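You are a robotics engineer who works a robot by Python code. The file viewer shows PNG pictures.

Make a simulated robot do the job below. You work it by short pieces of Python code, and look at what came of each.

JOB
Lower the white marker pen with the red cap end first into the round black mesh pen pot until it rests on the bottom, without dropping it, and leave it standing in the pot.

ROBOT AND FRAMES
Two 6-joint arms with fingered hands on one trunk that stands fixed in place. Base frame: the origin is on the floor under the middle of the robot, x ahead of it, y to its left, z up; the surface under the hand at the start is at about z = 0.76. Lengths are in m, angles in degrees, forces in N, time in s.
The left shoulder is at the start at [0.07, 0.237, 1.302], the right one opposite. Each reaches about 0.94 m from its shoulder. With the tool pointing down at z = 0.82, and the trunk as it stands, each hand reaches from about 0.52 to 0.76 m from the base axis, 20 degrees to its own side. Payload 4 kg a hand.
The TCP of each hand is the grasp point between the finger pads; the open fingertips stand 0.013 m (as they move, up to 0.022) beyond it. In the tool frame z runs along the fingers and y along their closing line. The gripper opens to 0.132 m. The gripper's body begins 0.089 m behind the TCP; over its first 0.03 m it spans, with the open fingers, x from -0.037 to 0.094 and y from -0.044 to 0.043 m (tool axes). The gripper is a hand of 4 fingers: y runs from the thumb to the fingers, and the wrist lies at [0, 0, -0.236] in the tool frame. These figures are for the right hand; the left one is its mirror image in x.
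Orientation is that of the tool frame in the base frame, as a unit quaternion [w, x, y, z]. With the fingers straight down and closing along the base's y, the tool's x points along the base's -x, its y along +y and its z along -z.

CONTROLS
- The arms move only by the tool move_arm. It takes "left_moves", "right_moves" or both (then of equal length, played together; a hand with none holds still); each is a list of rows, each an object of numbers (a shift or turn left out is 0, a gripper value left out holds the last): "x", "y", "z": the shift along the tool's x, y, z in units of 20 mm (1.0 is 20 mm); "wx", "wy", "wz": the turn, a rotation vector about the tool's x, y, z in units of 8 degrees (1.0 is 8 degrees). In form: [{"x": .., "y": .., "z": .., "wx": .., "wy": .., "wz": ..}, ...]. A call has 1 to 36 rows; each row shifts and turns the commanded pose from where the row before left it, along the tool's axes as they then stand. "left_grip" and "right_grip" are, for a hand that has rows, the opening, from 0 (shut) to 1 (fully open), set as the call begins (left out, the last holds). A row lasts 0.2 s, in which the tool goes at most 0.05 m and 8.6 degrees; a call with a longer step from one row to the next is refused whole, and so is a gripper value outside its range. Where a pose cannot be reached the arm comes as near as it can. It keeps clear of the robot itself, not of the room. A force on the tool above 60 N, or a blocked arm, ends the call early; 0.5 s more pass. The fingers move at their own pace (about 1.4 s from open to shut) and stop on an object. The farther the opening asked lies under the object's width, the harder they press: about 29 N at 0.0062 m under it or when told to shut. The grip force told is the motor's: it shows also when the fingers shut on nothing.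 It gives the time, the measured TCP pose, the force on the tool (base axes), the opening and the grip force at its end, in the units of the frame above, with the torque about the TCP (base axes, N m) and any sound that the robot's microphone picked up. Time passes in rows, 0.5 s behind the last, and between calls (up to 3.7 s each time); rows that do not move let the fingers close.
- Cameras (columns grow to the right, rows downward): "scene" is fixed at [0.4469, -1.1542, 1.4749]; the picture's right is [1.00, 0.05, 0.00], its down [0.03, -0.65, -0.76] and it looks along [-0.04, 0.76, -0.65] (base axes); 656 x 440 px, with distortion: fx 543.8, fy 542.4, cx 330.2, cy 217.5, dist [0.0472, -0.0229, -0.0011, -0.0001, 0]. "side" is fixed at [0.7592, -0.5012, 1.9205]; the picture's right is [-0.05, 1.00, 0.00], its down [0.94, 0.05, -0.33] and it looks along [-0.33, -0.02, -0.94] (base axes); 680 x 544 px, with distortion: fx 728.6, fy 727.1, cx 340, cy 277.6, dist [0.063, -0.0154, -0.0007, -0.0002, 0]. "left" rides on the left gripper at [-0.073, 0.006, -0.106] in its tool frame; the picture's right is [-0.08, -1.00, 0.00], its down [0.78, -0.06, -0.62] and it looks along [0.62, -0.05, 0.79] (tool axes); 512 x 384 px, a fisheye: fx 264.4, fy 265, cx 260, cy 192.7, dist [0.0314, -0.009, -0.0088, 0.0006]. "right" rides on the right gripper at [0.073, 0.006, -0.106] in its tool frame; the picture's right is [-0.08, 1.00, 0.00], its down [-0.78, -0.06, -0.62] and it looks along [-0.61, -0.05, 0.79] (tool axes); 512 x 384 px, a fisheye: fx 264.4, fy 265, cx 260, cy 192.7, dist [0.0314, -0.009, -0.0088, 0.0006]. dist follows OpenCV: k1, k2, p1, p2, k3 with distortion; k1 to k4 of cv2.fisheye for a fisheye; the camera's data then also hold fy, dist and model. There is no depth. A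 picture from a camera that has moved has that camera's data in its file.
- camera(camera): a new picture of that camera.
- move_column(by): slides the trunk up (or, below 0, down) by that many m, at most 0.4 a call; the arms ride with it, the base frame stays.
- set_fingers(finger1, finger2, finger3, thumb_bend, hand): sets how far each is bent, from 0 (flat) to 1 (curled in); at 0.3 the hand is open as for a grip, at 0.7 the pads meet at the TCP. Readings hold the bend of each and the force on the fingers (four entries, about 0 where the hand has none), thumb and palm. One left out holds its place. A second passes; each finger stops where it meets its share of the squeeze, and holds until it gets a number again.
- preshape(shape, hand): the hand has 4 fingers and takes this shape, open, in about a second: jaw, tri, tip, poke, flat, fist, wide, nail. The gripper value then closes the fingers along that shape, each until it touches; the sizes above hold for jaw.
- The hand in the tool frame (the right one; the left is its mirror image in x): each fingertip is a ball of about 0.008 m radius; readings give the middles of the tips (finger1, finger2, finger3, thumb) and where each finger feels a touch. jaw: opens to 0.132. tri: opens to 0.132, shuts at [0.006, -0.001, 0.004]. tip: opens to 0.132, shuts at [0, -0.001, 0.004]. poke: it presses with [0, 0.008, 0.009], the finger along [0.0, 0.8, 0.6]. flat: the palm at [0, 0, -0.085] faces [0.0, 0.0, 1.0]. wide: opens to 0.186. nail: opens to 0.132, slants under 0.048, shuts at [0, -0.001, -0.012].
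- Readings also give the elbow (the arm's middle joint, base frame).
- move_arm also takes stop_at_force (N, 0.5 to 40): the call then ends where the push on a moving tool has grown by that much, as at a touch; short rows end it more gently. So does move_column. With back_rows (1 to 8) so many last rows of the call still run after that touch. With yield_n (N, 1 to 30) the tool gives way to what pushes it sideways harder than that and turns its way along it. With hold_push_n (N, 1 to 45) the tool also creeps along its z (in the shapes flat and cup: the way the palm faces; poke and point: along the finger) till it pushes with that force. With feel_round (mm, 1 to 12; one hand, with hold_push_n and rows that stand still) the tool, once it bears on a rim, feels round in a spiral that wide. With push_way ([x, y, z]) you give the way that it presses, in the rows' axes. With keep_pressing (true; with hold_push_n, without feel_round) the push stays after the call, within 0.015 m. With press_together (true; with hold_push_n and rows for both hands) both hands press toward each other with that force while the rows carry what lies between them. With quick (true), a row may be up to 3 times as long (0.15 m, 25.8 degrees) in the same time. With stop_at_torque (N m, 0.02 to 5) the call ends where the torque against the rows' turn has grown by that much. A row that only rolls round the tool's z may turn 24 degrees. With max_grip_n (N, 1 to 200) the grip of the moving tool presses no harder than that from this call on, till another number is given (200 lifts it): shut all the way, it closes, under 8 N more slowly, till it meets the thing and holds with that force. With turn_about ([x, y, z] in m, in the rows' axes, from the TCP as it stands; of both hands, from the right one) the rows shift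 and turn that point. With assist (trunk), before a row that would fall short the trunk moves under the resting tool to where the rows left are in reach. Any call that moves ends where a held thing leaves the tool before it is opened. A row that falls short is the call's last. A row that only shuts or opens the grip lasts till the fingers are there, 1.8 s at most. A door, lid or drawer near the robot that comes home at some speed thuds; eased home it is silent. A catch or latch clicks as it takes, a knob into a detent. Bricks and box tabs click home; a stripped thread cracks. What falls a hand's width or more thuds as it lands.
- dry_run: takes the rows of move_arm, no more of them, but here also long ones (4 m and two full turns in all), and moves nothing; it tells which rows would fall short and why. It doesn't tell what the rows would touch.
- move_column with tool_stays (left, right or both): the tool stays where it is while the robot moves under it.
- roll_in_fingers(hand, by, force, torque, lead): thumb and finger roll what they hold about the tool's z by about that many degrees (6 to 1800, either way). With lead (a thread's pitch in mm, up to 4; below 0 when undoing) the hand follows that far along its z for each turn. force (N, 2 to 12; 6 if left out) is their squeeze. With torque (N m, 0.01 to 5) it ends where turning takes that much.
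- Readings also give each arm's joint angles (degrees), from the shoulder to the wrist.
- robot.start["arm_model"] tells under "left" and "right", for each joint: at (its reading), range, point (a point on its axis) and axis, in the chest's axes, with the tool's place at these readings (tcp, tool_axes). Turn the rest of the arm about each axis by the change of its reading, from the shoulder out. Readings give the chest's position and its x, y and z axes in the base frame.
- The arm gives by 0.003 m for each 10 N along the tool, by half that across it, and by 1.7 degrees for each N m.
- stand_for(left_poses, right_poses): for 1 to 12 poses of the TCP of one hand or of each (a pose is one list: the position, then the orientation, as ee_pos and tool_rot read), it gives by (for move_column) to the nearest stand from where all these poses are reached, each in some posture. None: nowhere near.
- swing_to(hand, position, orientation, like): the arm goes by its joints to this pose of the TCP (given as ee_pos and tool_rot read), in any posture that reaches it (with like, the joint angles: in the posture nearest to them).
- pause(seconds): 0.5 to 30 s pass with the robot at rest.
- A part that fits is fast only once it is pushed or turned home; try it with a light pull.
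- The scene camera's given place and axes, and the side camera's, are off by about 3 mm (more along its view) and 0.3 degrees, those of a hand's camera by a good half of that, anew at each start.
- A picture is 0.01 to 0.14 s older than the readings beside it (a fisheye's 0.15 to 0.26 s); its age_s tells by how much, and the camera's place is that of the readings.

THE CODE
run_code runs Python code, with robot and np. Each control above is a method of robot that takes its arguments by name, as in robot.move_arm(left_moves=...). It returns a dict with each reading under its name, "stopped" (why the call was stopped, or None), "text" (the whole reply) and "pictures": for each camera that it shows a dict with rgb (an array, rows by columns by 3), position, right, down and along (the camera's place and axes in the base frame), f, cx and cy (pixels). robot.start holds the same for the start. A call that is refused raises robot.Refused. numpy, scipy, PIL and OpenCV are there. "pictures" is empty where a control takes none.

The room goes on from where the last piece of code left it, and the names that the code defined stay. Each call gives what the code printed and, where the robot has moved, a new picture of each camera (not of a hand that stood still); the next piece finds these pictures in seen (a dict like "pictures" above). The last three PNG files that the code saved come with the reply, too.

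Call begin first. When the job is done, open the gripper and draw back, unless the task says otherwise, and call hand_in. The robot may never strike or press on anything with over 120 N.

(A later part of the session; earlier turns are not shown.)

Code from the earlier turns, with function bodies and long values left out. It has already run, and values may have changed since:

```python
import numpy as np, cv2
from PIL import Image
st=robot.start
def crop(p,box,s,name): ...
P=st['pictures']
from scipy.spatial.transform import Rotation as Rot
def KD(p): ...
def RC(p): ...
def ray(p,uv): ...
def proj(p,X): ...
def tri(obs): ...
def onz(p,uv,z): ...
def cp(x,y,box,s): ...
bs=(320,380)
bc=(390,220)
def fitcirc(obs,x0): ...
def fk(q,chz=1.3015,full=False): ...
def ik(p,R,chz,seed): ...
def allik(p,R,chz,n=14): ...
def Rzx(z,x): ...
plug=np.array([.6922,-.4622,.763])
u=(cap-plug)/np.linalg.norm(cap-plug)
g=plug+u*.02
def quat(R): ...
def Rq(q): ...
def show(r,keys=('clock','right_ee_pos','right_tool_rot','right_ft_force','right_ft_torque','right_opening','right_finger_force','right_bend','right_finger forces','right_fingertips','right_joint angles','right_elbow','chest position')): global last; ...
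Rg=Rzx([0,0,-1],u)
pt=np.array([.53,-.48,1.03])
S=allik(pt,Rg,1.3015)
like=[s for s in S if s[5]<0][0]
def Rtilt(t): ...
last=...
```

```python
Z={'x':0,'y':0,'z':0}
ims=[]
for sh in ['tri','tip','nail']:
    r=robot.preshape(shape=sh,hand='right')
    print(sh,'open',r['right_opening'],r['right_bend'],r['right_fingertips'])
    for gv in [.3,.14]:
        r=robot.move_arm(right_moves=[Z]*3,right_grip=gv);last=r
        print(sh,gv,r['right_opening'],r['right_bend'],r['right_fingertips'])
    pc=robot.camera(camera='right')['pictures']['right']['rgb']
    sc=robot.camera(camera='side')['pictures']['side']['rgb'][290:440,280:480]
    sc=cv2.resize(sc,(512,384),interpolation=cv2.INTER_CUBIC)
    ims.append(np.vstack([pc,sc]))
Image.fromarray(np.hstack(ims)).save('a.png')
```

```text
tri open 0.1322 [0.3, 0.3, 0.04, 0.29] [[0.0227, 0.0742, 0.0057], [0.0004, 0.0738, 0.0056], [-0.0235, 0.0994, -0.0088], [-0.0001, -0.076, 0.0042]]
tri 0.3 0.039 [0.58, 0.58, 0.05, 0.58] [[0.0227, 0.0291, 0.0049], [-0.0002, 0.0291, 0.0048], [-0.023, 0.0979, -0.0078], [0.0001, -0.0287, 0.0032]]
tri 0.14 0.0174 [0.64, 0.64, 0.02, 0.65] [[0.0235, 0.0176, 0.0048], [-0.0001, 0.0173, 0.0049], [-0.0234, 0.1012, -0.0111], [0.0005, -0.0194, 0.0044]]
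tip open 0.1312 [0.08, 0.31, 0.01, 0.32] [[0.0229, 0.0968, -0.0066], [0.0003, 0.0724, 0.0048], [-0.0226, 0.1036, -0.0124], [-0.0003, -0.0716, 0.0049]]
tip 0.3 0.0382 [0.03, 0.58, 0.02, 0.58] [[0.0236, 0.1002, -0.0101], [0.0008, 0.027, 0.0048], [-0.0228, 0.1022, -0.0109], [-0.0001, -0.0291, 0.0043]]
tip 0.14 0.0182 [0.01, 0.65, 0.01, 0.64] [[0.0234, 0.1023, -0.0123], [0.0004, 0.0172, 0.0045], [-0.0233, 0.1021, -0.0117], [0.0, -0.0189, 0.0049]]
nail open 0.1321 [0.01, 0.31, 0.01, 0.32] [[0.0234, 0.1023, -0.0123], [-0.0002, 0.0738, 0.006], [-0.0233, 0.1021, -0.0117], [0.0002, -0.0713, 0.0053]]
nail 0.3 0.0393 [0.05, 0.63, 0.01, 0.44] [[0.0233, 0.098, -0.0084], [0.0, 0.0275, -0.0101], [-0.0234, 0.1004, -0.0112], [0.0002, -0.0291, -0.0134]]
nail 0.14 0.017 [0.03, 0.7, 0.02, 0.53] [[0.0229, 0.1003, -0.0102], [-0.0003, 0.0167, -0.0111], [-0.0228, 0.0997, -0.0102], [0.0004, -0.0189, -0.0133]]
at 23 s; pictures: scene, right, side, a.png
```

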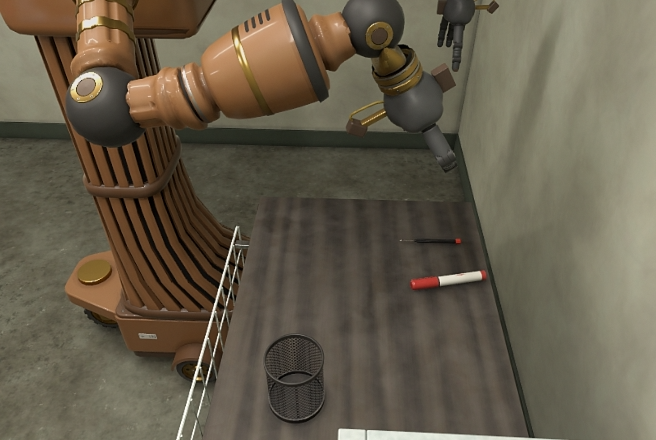

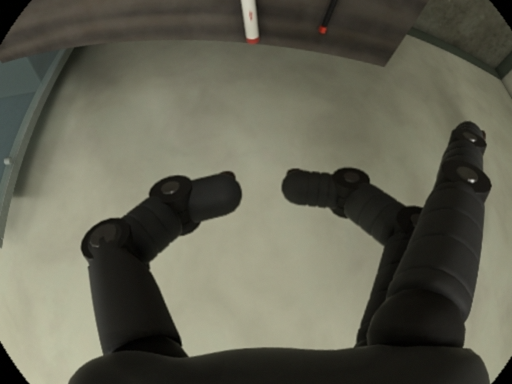

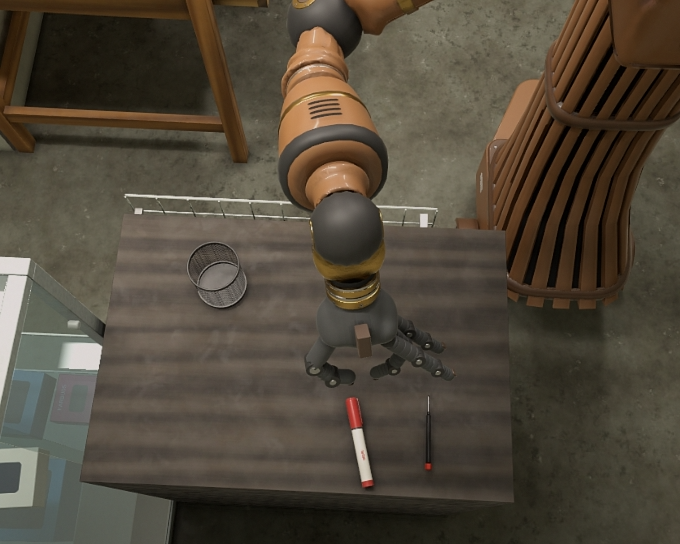

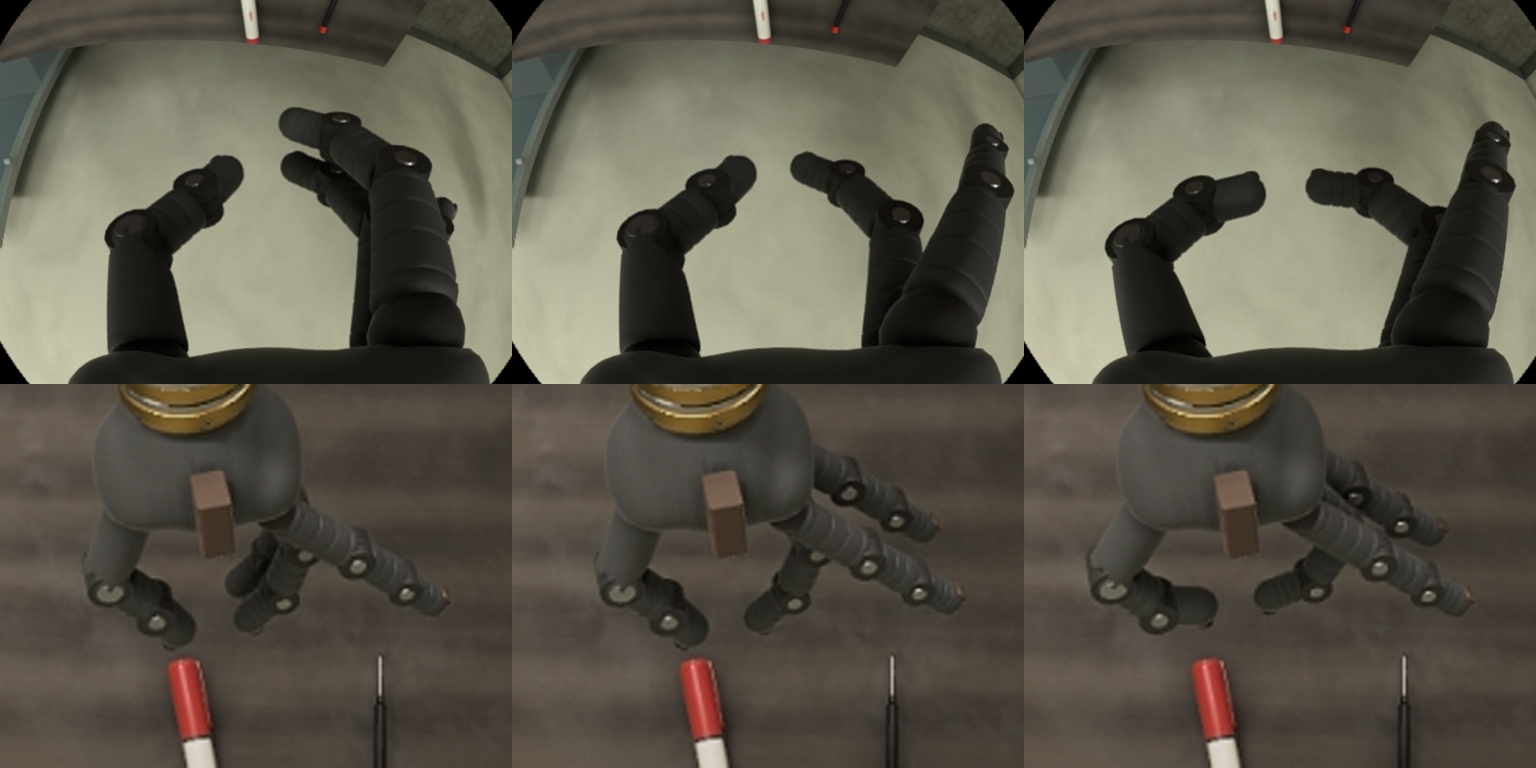

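```python
def pose(r=None):
    r=r or last
    return np.array(r['right_ee_pos'],float),Rq(r['right_tool_rot'])
def rows_between(p0,R0,p1,R1,step=.02,ang=5,n=None):
    rv=Rot.from_matrix(R0.T@R1).as_rotvec()
    n=n or int(max(1,np.ceil(np.linalg.norm(p1-p0)/step),np.ceil(np.degrees(np.linalg.norm(rv))/ang)))
    rows=[];w=np.degrees(rv/n)/8
    for i in range(n):
        Ri=R0@Rot.from_rotvec(rv*i/n).as_matrix();d=Ri.T@((p1-p0)/n)/.02
        rows.append(dict(x=float(d[0]),y=float(d[1]),z=float(d[2]),wx=float(w[0]),wy=float(w[1]),wz=float(w[2])))
    return rows
def go(p1,R1=None,step=.02,ang=5,dry=True,n=None,**kw):
    global last
    p0,R0=pose();R1=R0 if R1 is None else R1
    rows=rows_between(p0,R0,np.array(p1,float),R1,step,ang,n)
    if dry: print('dry:',robot.dry_run(right_moves=rows)['text'][:400])
    r=robot.move_arm(right_moves=rows,**kw);last=r
    return r
r=robot.preshape(shape='tip',hand='right');last=r
r=robot.move_arm(right_moves=[Z]*3,right_grip=.36);last=r
p0,R0=pose()
print(robot.dry_run(right_moves=rows_between(p0,R0,np.array([.64,-.474,.93]),Rg))['text'])
```

```text
every row is in reach
right fingertips at the last pose, as now bent (base frame): [[0.595, -0.38, 0.942], [0.634, -0.445, 0.926], [0.639, -0.37, 0.942], [0.649, -0.508, 0.927]]
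at 27 s; pictures: scene, right, side
```

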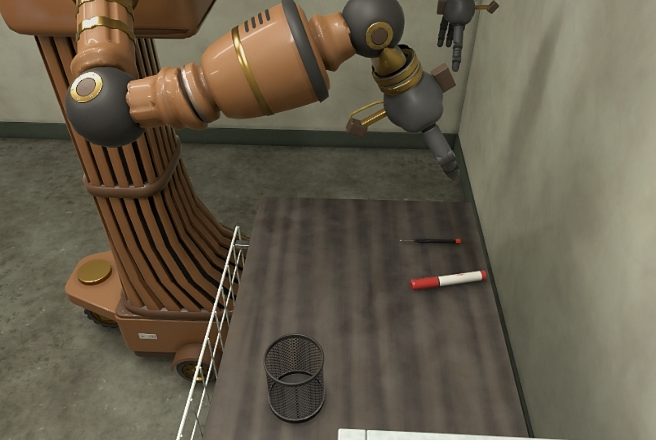

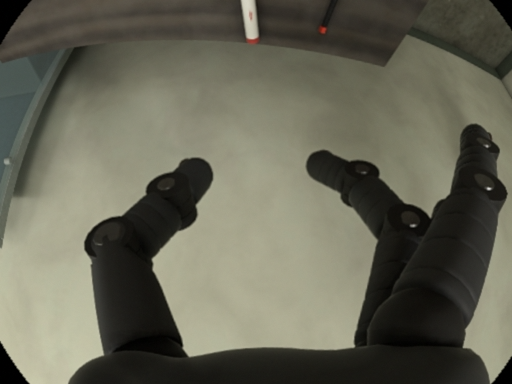

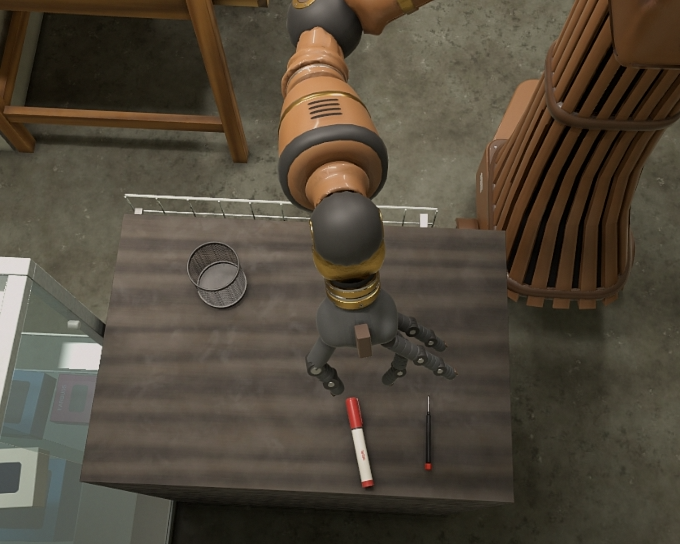

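```python
r=go([.64,-.474,.93],Rg,dry=False);show(r)
r=robot.move_column(by=-.08);show(r)
H1=robot.camera(camera='right')['pictures']['right']
Image.fromarray(H1['rgb']).resize((1536,1152),Image.LANCZOS).save('a.png')
```

```text
stopped: None
   clock 30.2
   right_ee_pos [0.6375, -0.4777, 0.9291]
   right_tool_rot [0.001, -0.118, 0.993, -0.003]
   right_ft_force [-0.3, -0.3, 0.6]
   right_ft_torque [0.03, -0.04, -0.01]
   right_opening 0.0476
   right_finger_force 0.1
   right_bend [0.01, 0.56, 0.01, 0.55]
   right_finger forces [0.1, 0.1, 0.1, 0.0, 0.0, 0.0]
   right_fingertips [[0.0238, 0.1023, -0.0123], [-0.0001, 0.0321, 0.0046], [-0.0226, 0.1032, -0.0116], [-0.0004, -0.0344, 0.0039]]
   right_joint angles [43.1, 26.4, 0.0, 62.9, 19.8, -107.9, -115.6]
   right_elbow [0.3124, -0.3955, 1.0867]
   chest position [0.0003, 0.0, 1.3011]
stopped: None
   clock 31.7
   right_ee_pos [0.6374, -0.4772, 0.8505]
   right_tool_rot [0.002, -0.118, 0.993, -0.003]
   right_ft_force [0.0, -0.2, -0.1]
   right_ft_torque [-0.02, 0.02, 0.02]
   right_opening 0.0476
   right_finger_force 0.2
   right_bend [0.01, 0.56, 0.01, 0.55]
   right_finger forces [0.0, 0.0, 0.1, 0.0, 0.1, 0.0]
   right_fingertips [[0.0238, 0.1023, -0.0123], [-0.0001, 0.0321, 0.0046], [-0.0226, 0.1032, -0.0116], [-0.0004, -0.0344, 0.0039]]
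   right_joint angles [43.2, 26.2, 0.0, 62.9, 19.8, -107.9, -115.7]
   right_elbow [0.314, -0.3934, 1.0085]
   chest position [-0.0013, -0.0007, 1.2217]
at 32 s; pictures: scene, right, left, side, a.png
```

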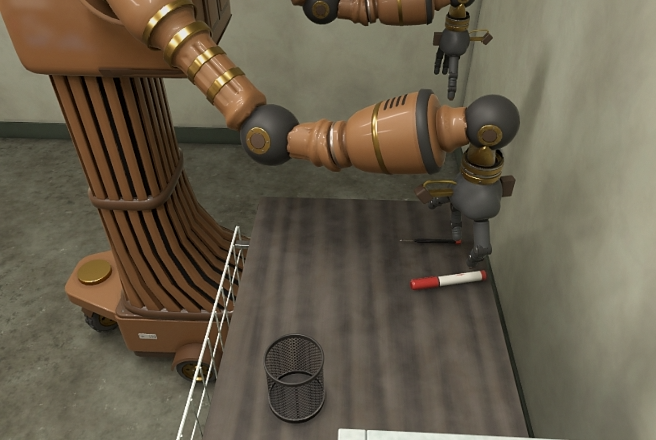

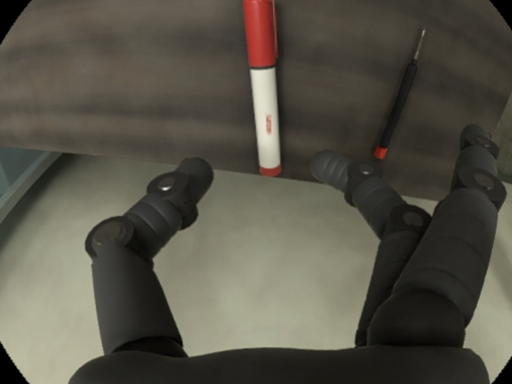

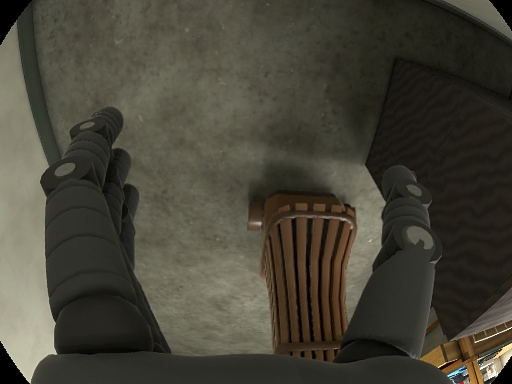

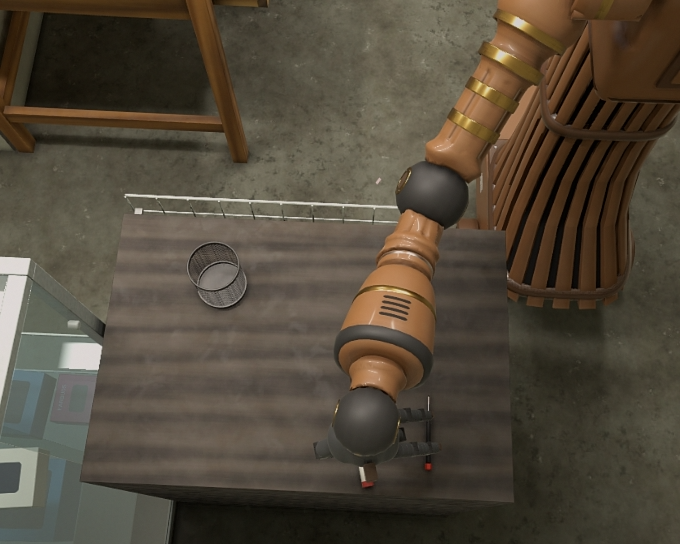

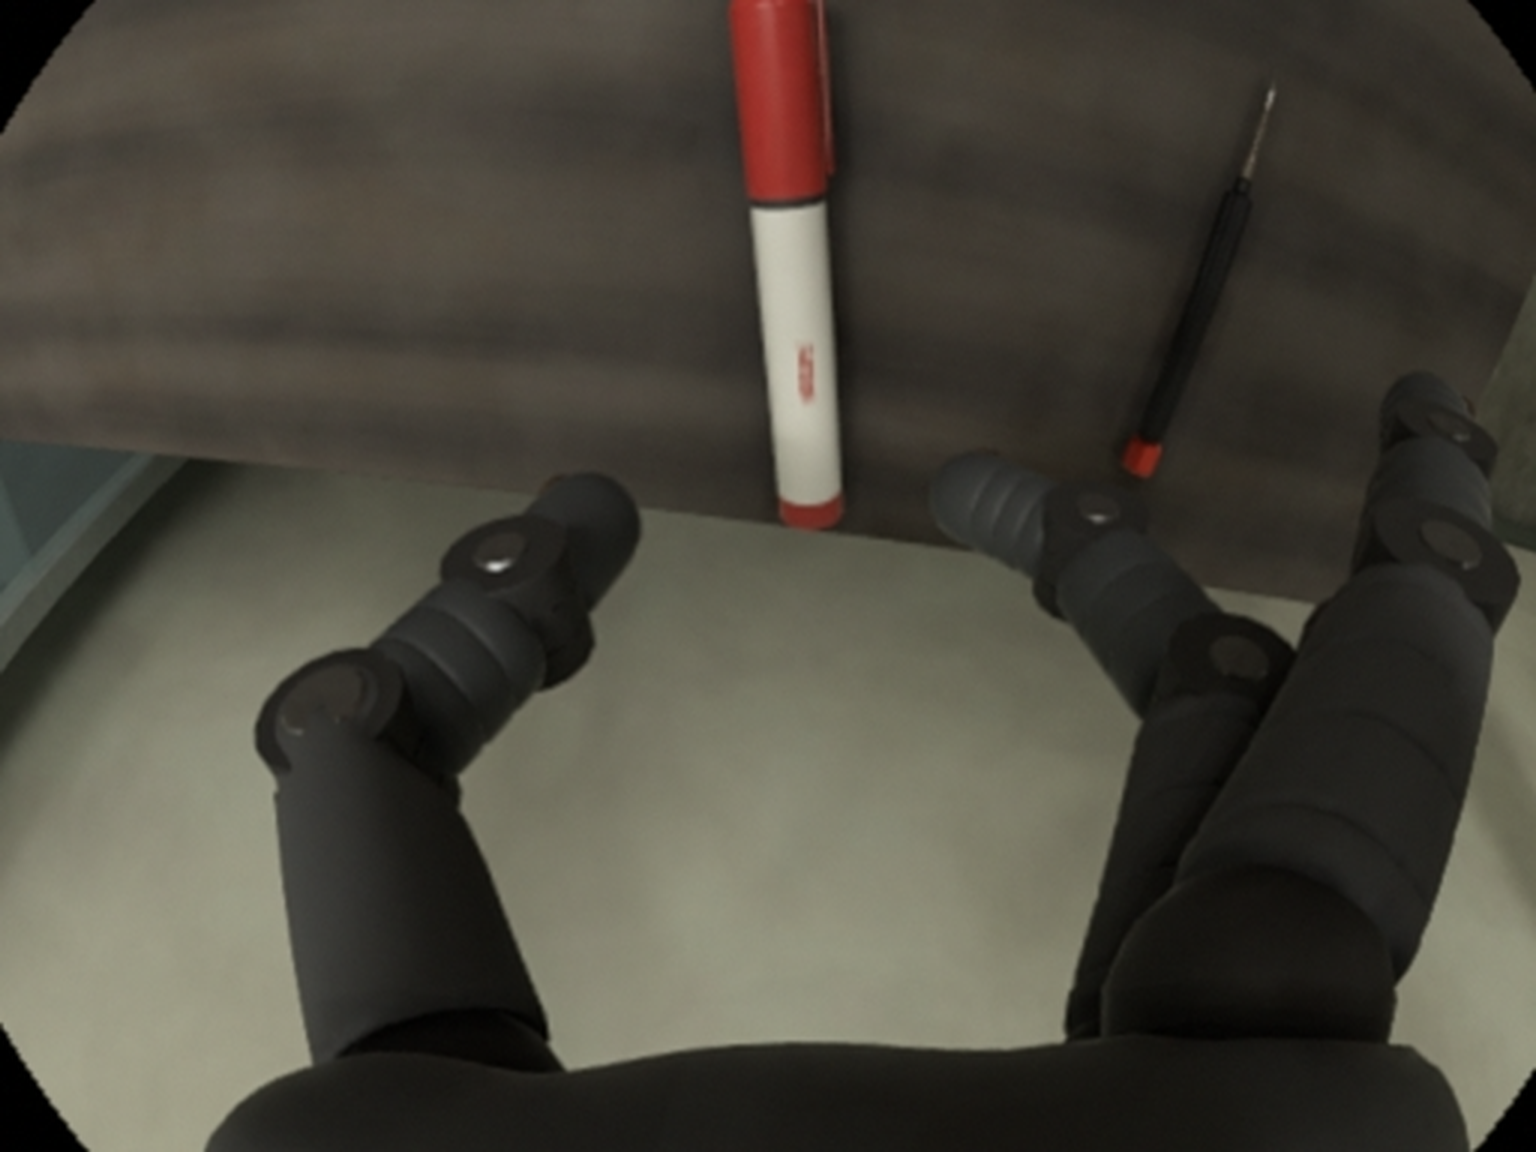

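```python
o=(0,0)
for nm,uv in [('joint',(789,200)),('plug joint',(811,499)),('plug end',(811,520))]:
    print(nm,onz(H1,cp(*uv,o,3),.763),onz(H1,cp(*uv,o,3),.768))
print(tri([(H1,cp(789,204,o,3)),(P['side'],cp(259,340,bs,7)),(P['scene'],cp(388,490,bc,8))]))
print('sd',tri([(H1,cp(1142,456,o,3)),(P['side'],cp(757,605,bs,7)),(P['scene'],cp(545,168,bc,8))]))
print('sd',tri([(H1,cp(1142,456,o,3)),(P['right'],cp(655,455,(215,115),8))]))
for a,b in [((752,230),(828,230)),((775,470),(841,470)),((742,130),(822,130))]:
    oa,da=ray(H1,cp(*a,o,3));ob,db=ray(H1,cp(*b,o,3));m=onz(H1,cp((a[0]+b[0])/2,a[1],o,3),.763)
    print('dia',np.arccos(da@db)*np.linalg.norm(m-oa),m)
g=plug+u*.019
r=go([g[0],g[1],.80],Rg,step=.012);show(r)
H2=robot.camera(camera='right')['pictures']['right']
Image.fromarray(H2['rgb']).resize((1536,1152),Image.LANCZOS).save('a.png')
print(g)
```

```text
joint [ 0.6039 -0.4795  0.763 ] [ 0.603  -0.4797  0.768 ]
plug joint [ 0.6878 -0.4592  0.763 ] [ 0.6846 -0.4599  0.768 ]
plug end [ 0.695  -0.4579  0.763 ] [ 0.6917 -0.4587  0.768 ]
(array([ 0.6057, -0.4811,  0.7611]), [0.0018372065490696021, 0.0017498317439600915, 0.00037067389706684764])
sd (array([ 0.656 , -0.3684,  0.7602]), [0.004878106547014152, 0.002926577668970155, 0.0026615443996126495])
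sd (array([ 0.6511, -0.3697,  0.7708]), [0.0005399452592007906, 0.0005399452592007155])
dia 0.01848592677957409 [ 0.6114 -0.478   0.763 ]
dia 0.01876404431759873 [ 0.6783 -0.4618  0.763 ]
dia 0.01859542901393489 [ 0.5872 -0.4839  0.763 ]
dry: every row is in reach
right fingertips at the last pose, as now bent (base frame): [[0.631, -0.37, 0.812], [0.67, -0.433, 0.794], [0.676, -0.359, 0.812], [0.685, -0.498, 0.795]]
stopped: None
   clock 33.8
   right_ee_pos [0.6777, -0.4668, 0.8011]
   right_tool_rot [0.001, -0.118, 0.993, -0.002]
   right_ft_force [0.8, -0.2, -0.2]
   right_ft_torque [0.0, 0.06, -0.01]
   right_opening 0.0476
   right_finger_force 0.1
   right_bend [0.01, 0.56, 0.01, 0.55]
   right_finger forces [0.0, 0.0, 0.0, 0.1, 0.0, 0.1]
   right_fingertips [[0.0238, 0.1023, -0.0123], [-0.0001, 0.0321, 0.0046], [-0.0226, 0.1032, -0.0116], [-0.0004, -0.0344, 0.0039]]
   right_joint angles [51.0, 21.3, 0.0, 42.4, 13.2, -95.1, -119.0]
   right_elbow [0.3494, -0.3657, 1.0375]
   chest position [0.0009, 0.0017, 1.2223]
[ 0.6737 -0.4666  0.763 ]
at 34 s; pictures: scene, right, side, a.png
```

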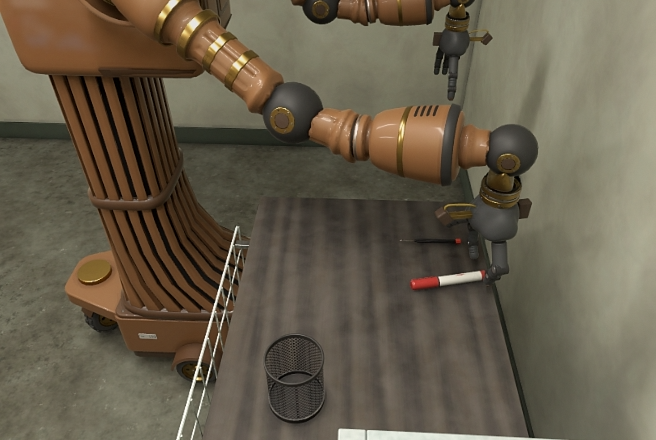

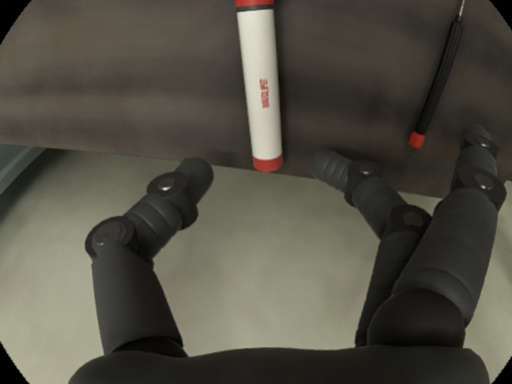

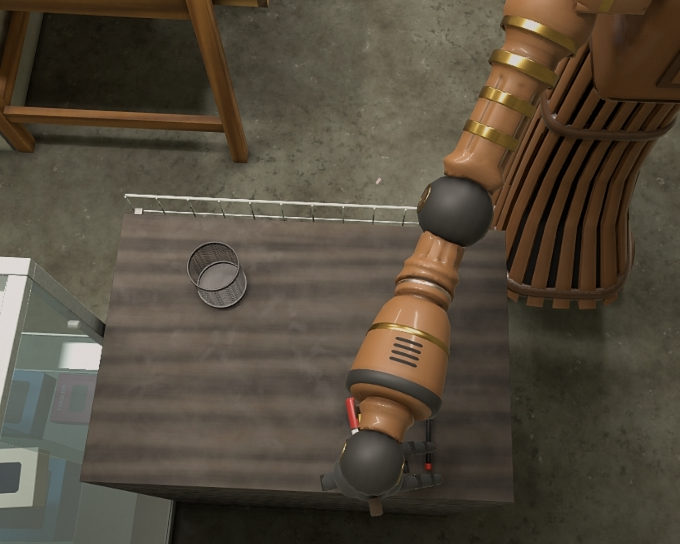

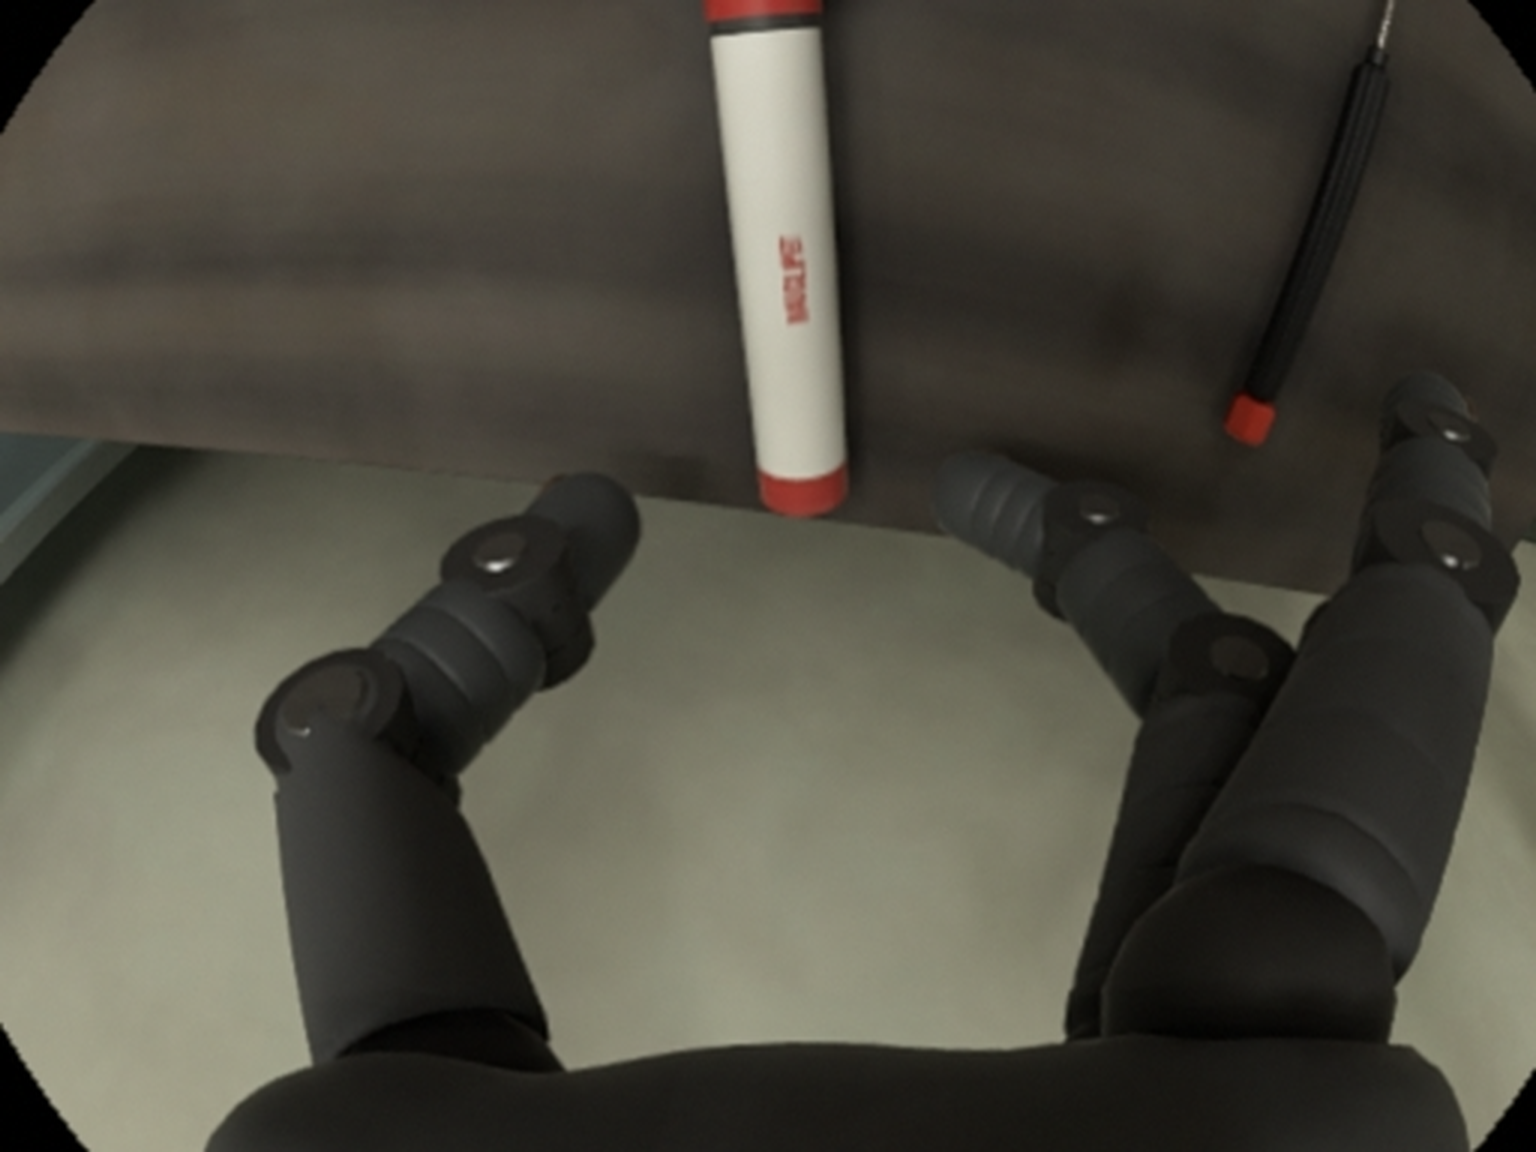

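```python
r=robot.pause(seconds=1.0);show(r)
H2=robot.camera(camera='right')['pictures']['right']
p,R=pose()
tips=np.array(r['right_fingertips'])@R.T+p
print('tips px*3',(proj(H2,tips)+.5)*3-.5)
print('cam in tool',R.T@(H2['position']-p))
def edges(H,rowsv,x0,x1):
    im=H['rgb'].astype(float).mean(2);out=[]
    for v in rowsv:
        l=im[v,x0:x1];th=(np.percentile(l,10)+np.percentile(l,85))/2;i=np.where(l>th)[0];a,b=i[0],i[-1]
        xa=a-1+(th-l[a-1])/(l[a]-l[a-1]);xb=b+(l[b]-th)/(l[b]-l[b+1]);out.append((x0+xa,x0+xb,v))
    return out
for xa,xb,v in edges(H2,[20,50,130,150],228,295):
    oa,da=ray(H2,(xa,v));ob,db=ray(H2,(xb,v));m=onz(H2,((xa+xb)/2,v),.763)
    print(v,'dia',np.arccos(da@db)*np.linalg.norm(m-oa),m,R.T@(m-p))
for nm,uv in [('joint top',(766,29)),('plug joint top',(802,478)),('plug end top',(803,516))]:
    X=onz(H2,cp(*uv,o,3),.772);print(nm,X,R.T@(X-p))
print('plug joint',tri([(H2,cp(802,478,o,3)),(H1,cp(811,503,o,3))]))
print('cap joint',tri([(H2,cp(766,29,o,3)),(H1,cp(789,207,o,3))]))
print('sd',tri([(H2,cp(1250,419,o,3)),(H1,cp(1142,456,o,3))]))
Image.fromarray(H2['rgb']).resize((1536,1152),Image.LANCZOS).save('a.png')
```

```text
stopped: None
   clock 34.8
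   right_ee_pos [0.6773, -0.4669, 0.8008]
   right_tool_rot [0.0, -0.118, 0.993, -0.002]
   right_ft_force [-1.2, -0.4, -0.8]
   right_ft_torque [-0.01, 0.0, 0.0]
   right_opening 0.0476
   right_finger_force 0.0
   right_bend [0.01, 0.56, 0.01, 0.55]
   right_finger forces [0.0, 0.0, 0.0, 0.0, 0.1, 0.0]
   right_fingertips [[0.0238, 0.1023, -0.0123], [-0.0001, 0.0321, 0.0046], [-0.0226, 0.1032, -0.0116], [-0.0004, -0.0344, 0.0039]]
   right_joint angles [50.9, 21.3, 0.0, 42.5, 13.3, -95.1, -119.0]
   right_elbow [0.3494, -0.3657, 1.0375]
   chest position [0.0008, 0.0016, 1.2223]
tips px*3 [[1413.723   415.7116]
 [ 970.4743  502.321 ]
 [1333.3884  633.6744]
 [ 575.5452  533.9056]]
cam in tool [ 0.0718  0.0063 -0.1045]
20 dia 0.01685977215002548 [ 0.6093 -0.4794  0.763 ] [0.069  0.0039 0.0378]
50 dia 0.016901247711800675 [ 0.6247 -0.4757  0.763 ] [0.0531 0.0039 0.0378]
130 dia 0.017097552818593546 [ 0.6699 -0.4647  0.763 ] [0.0066 0.004  0.0378]
150 dia 0.017064187741771448 [ 0.683  -0.4617  0.763 ] [-0.0068  0.0039  0.0378]
joint top [ 0.6039 -0.4801  0.772 ] [0.0744 0.0045 0.0288]
plug joint top [ 0.684  -0.4612  0.772 ] [-0.0079  0.0041  0.0288]
plug end top [ 0.6927 -0.4595  0.772 ] [-0.0168  0.0037  0.0288]
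plug joint (array([ 0.6838, -0.4607,  0.7718]), [0.0005194596595235428, 0.0005194596595236176])
cap joint (array([ 0.6039, -0.4798,  0.7722]), [0.00026268723910941895, 0.0002626872391094222])
sd (array([ 0.6587, -0.3598,  0.7558]), [0.00011159821803005421, 0.00011159821802997915])
at 35 s; pictures: scene, side, a.png
```

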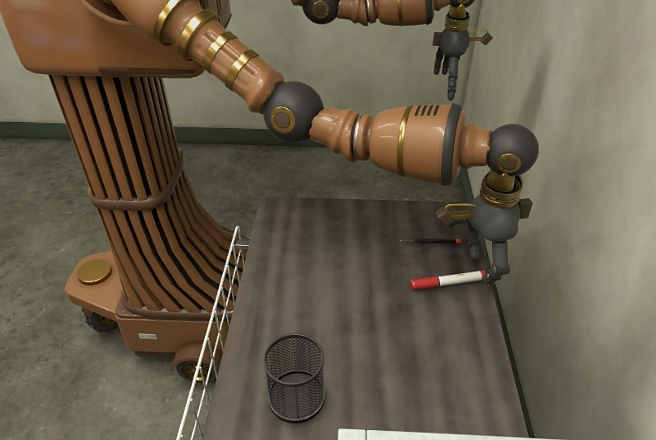

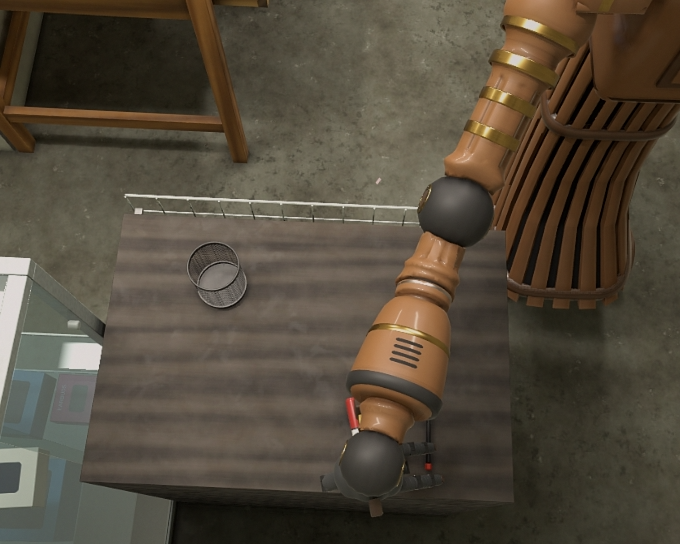

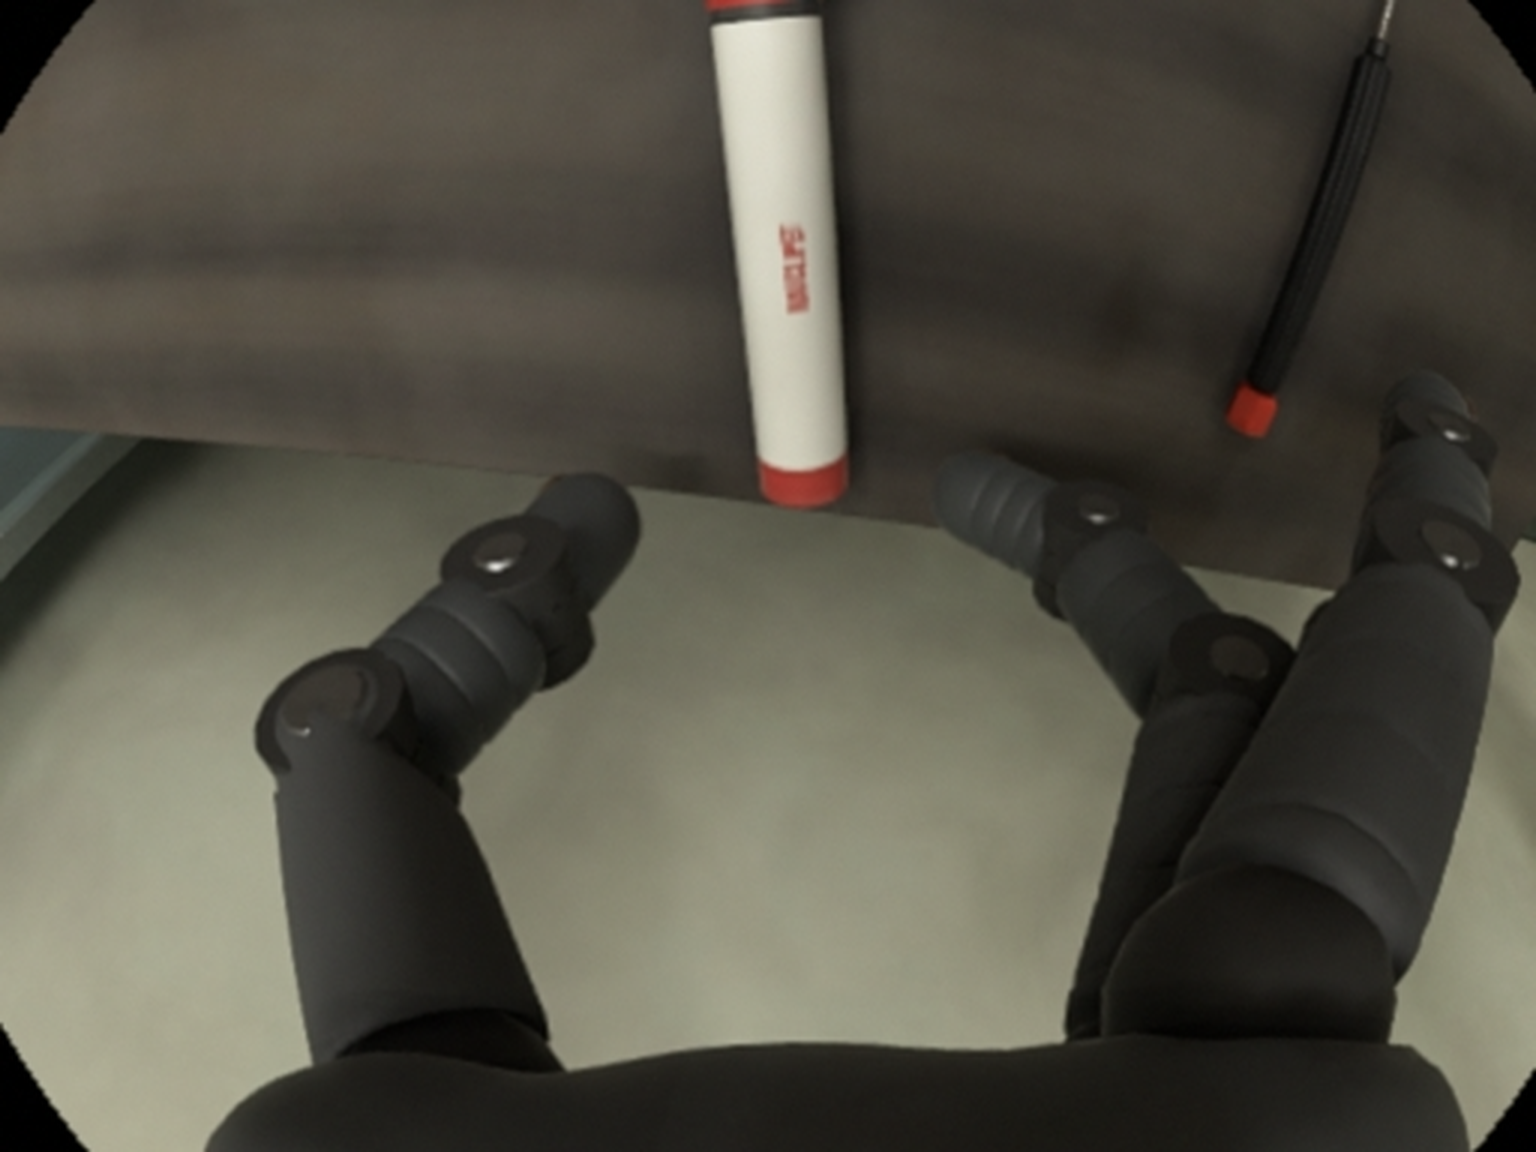

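```python
def rel(d,n=1,w=(0,0,0),hold=2,**kw):
    global last
    rows=[dict(x=d[0]/n/.02,y=d[1]/n/.02,z=d[2]/n/.02,wx=w[0]/n/8,wy=w[1]/n/8,wz=w[2]/n/8) for _ in range(n)]+[Z]*hold
    r=robot.move_arm(right_moves=rows,**kw);last=r;return r
r=rel((.004,.003,.022),n=6,hold=4,right_grip=.27);show(r)
H3=robot.camera(camera='right')['pictures']['right']
p,R=pose()
for xa,xb,v in edges(H3,[20,50,130,150],222,293):
    oa,da=ray(H3,(xa,v));ob,db=ray(H3,(xb,v));m=onz(H3,((xa+xb)/2,v),.763)
    print(v,'dia',np.arccos(da@db)*np.linalg.norm(m-oa),m,R.T@(m-p))
Image.fromarray(H3['rgb']).resize((1536,1152),Image.LANCZOS).save('a.png')
crop(robot.camera(camera='scene')['pictures']['scene'],(400,210,530,310),8,'b.png')
```

```text
stopped: None
   clock 36.9
   right_ee_pos [0.6722, -0.4622, 0.7794]
   right_tool_rot [0.0, -0.118, 0.993, -0.002]
   right_ft_force [-0.5, 0.0, -0.8]
   right_ft_torque [0.04, -0.01, -0.03]
   right_opening 0.0341
   right_finger_force 0.0
   right_bend [0.0, 0.59, 0.01, 0.6]
   right_finger forces [0.1, 0.0, 0.0, 0.0, 0.1, 0.0]
   right_fingertips [[0.0228, 0.1027, -0.0125], [0.0003, 0.0264, 0.005], [-0.0229, 0.1029, -0.0121], [-0.0003, -0.0267, 0.0044]]
   right_joint angles [49.0, 20.9, 0.0, 42.5, 13.5, -93.3, -118.7]
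   right_elbow [0.3413, -0.3653, 1.025]
   chest position [0.0008, 0.0015, 1.2223]
20 dia 0.016623221283613848 [ 0.6033 -0.4804  0.763 ] [ 0.0712 -0.0015  0.0164]
50 dia 0.016671101669103416 [ 0.6166 -0.4775  0.763 ] [ 0.0576 -0.0018  0.0164]
130 dia 0.017010055756411794 [ 0.6552 -0.468   0.763 ] [ 0.0179 -0.0016  0.0164]
150 dia 0.017097037578850803 [ 0.6664 -0.4653  0.763 ] [ 0.0064 -0.0015  0.0164]
at 37 s; pictures: scene, right, side, a.png, b.png
```

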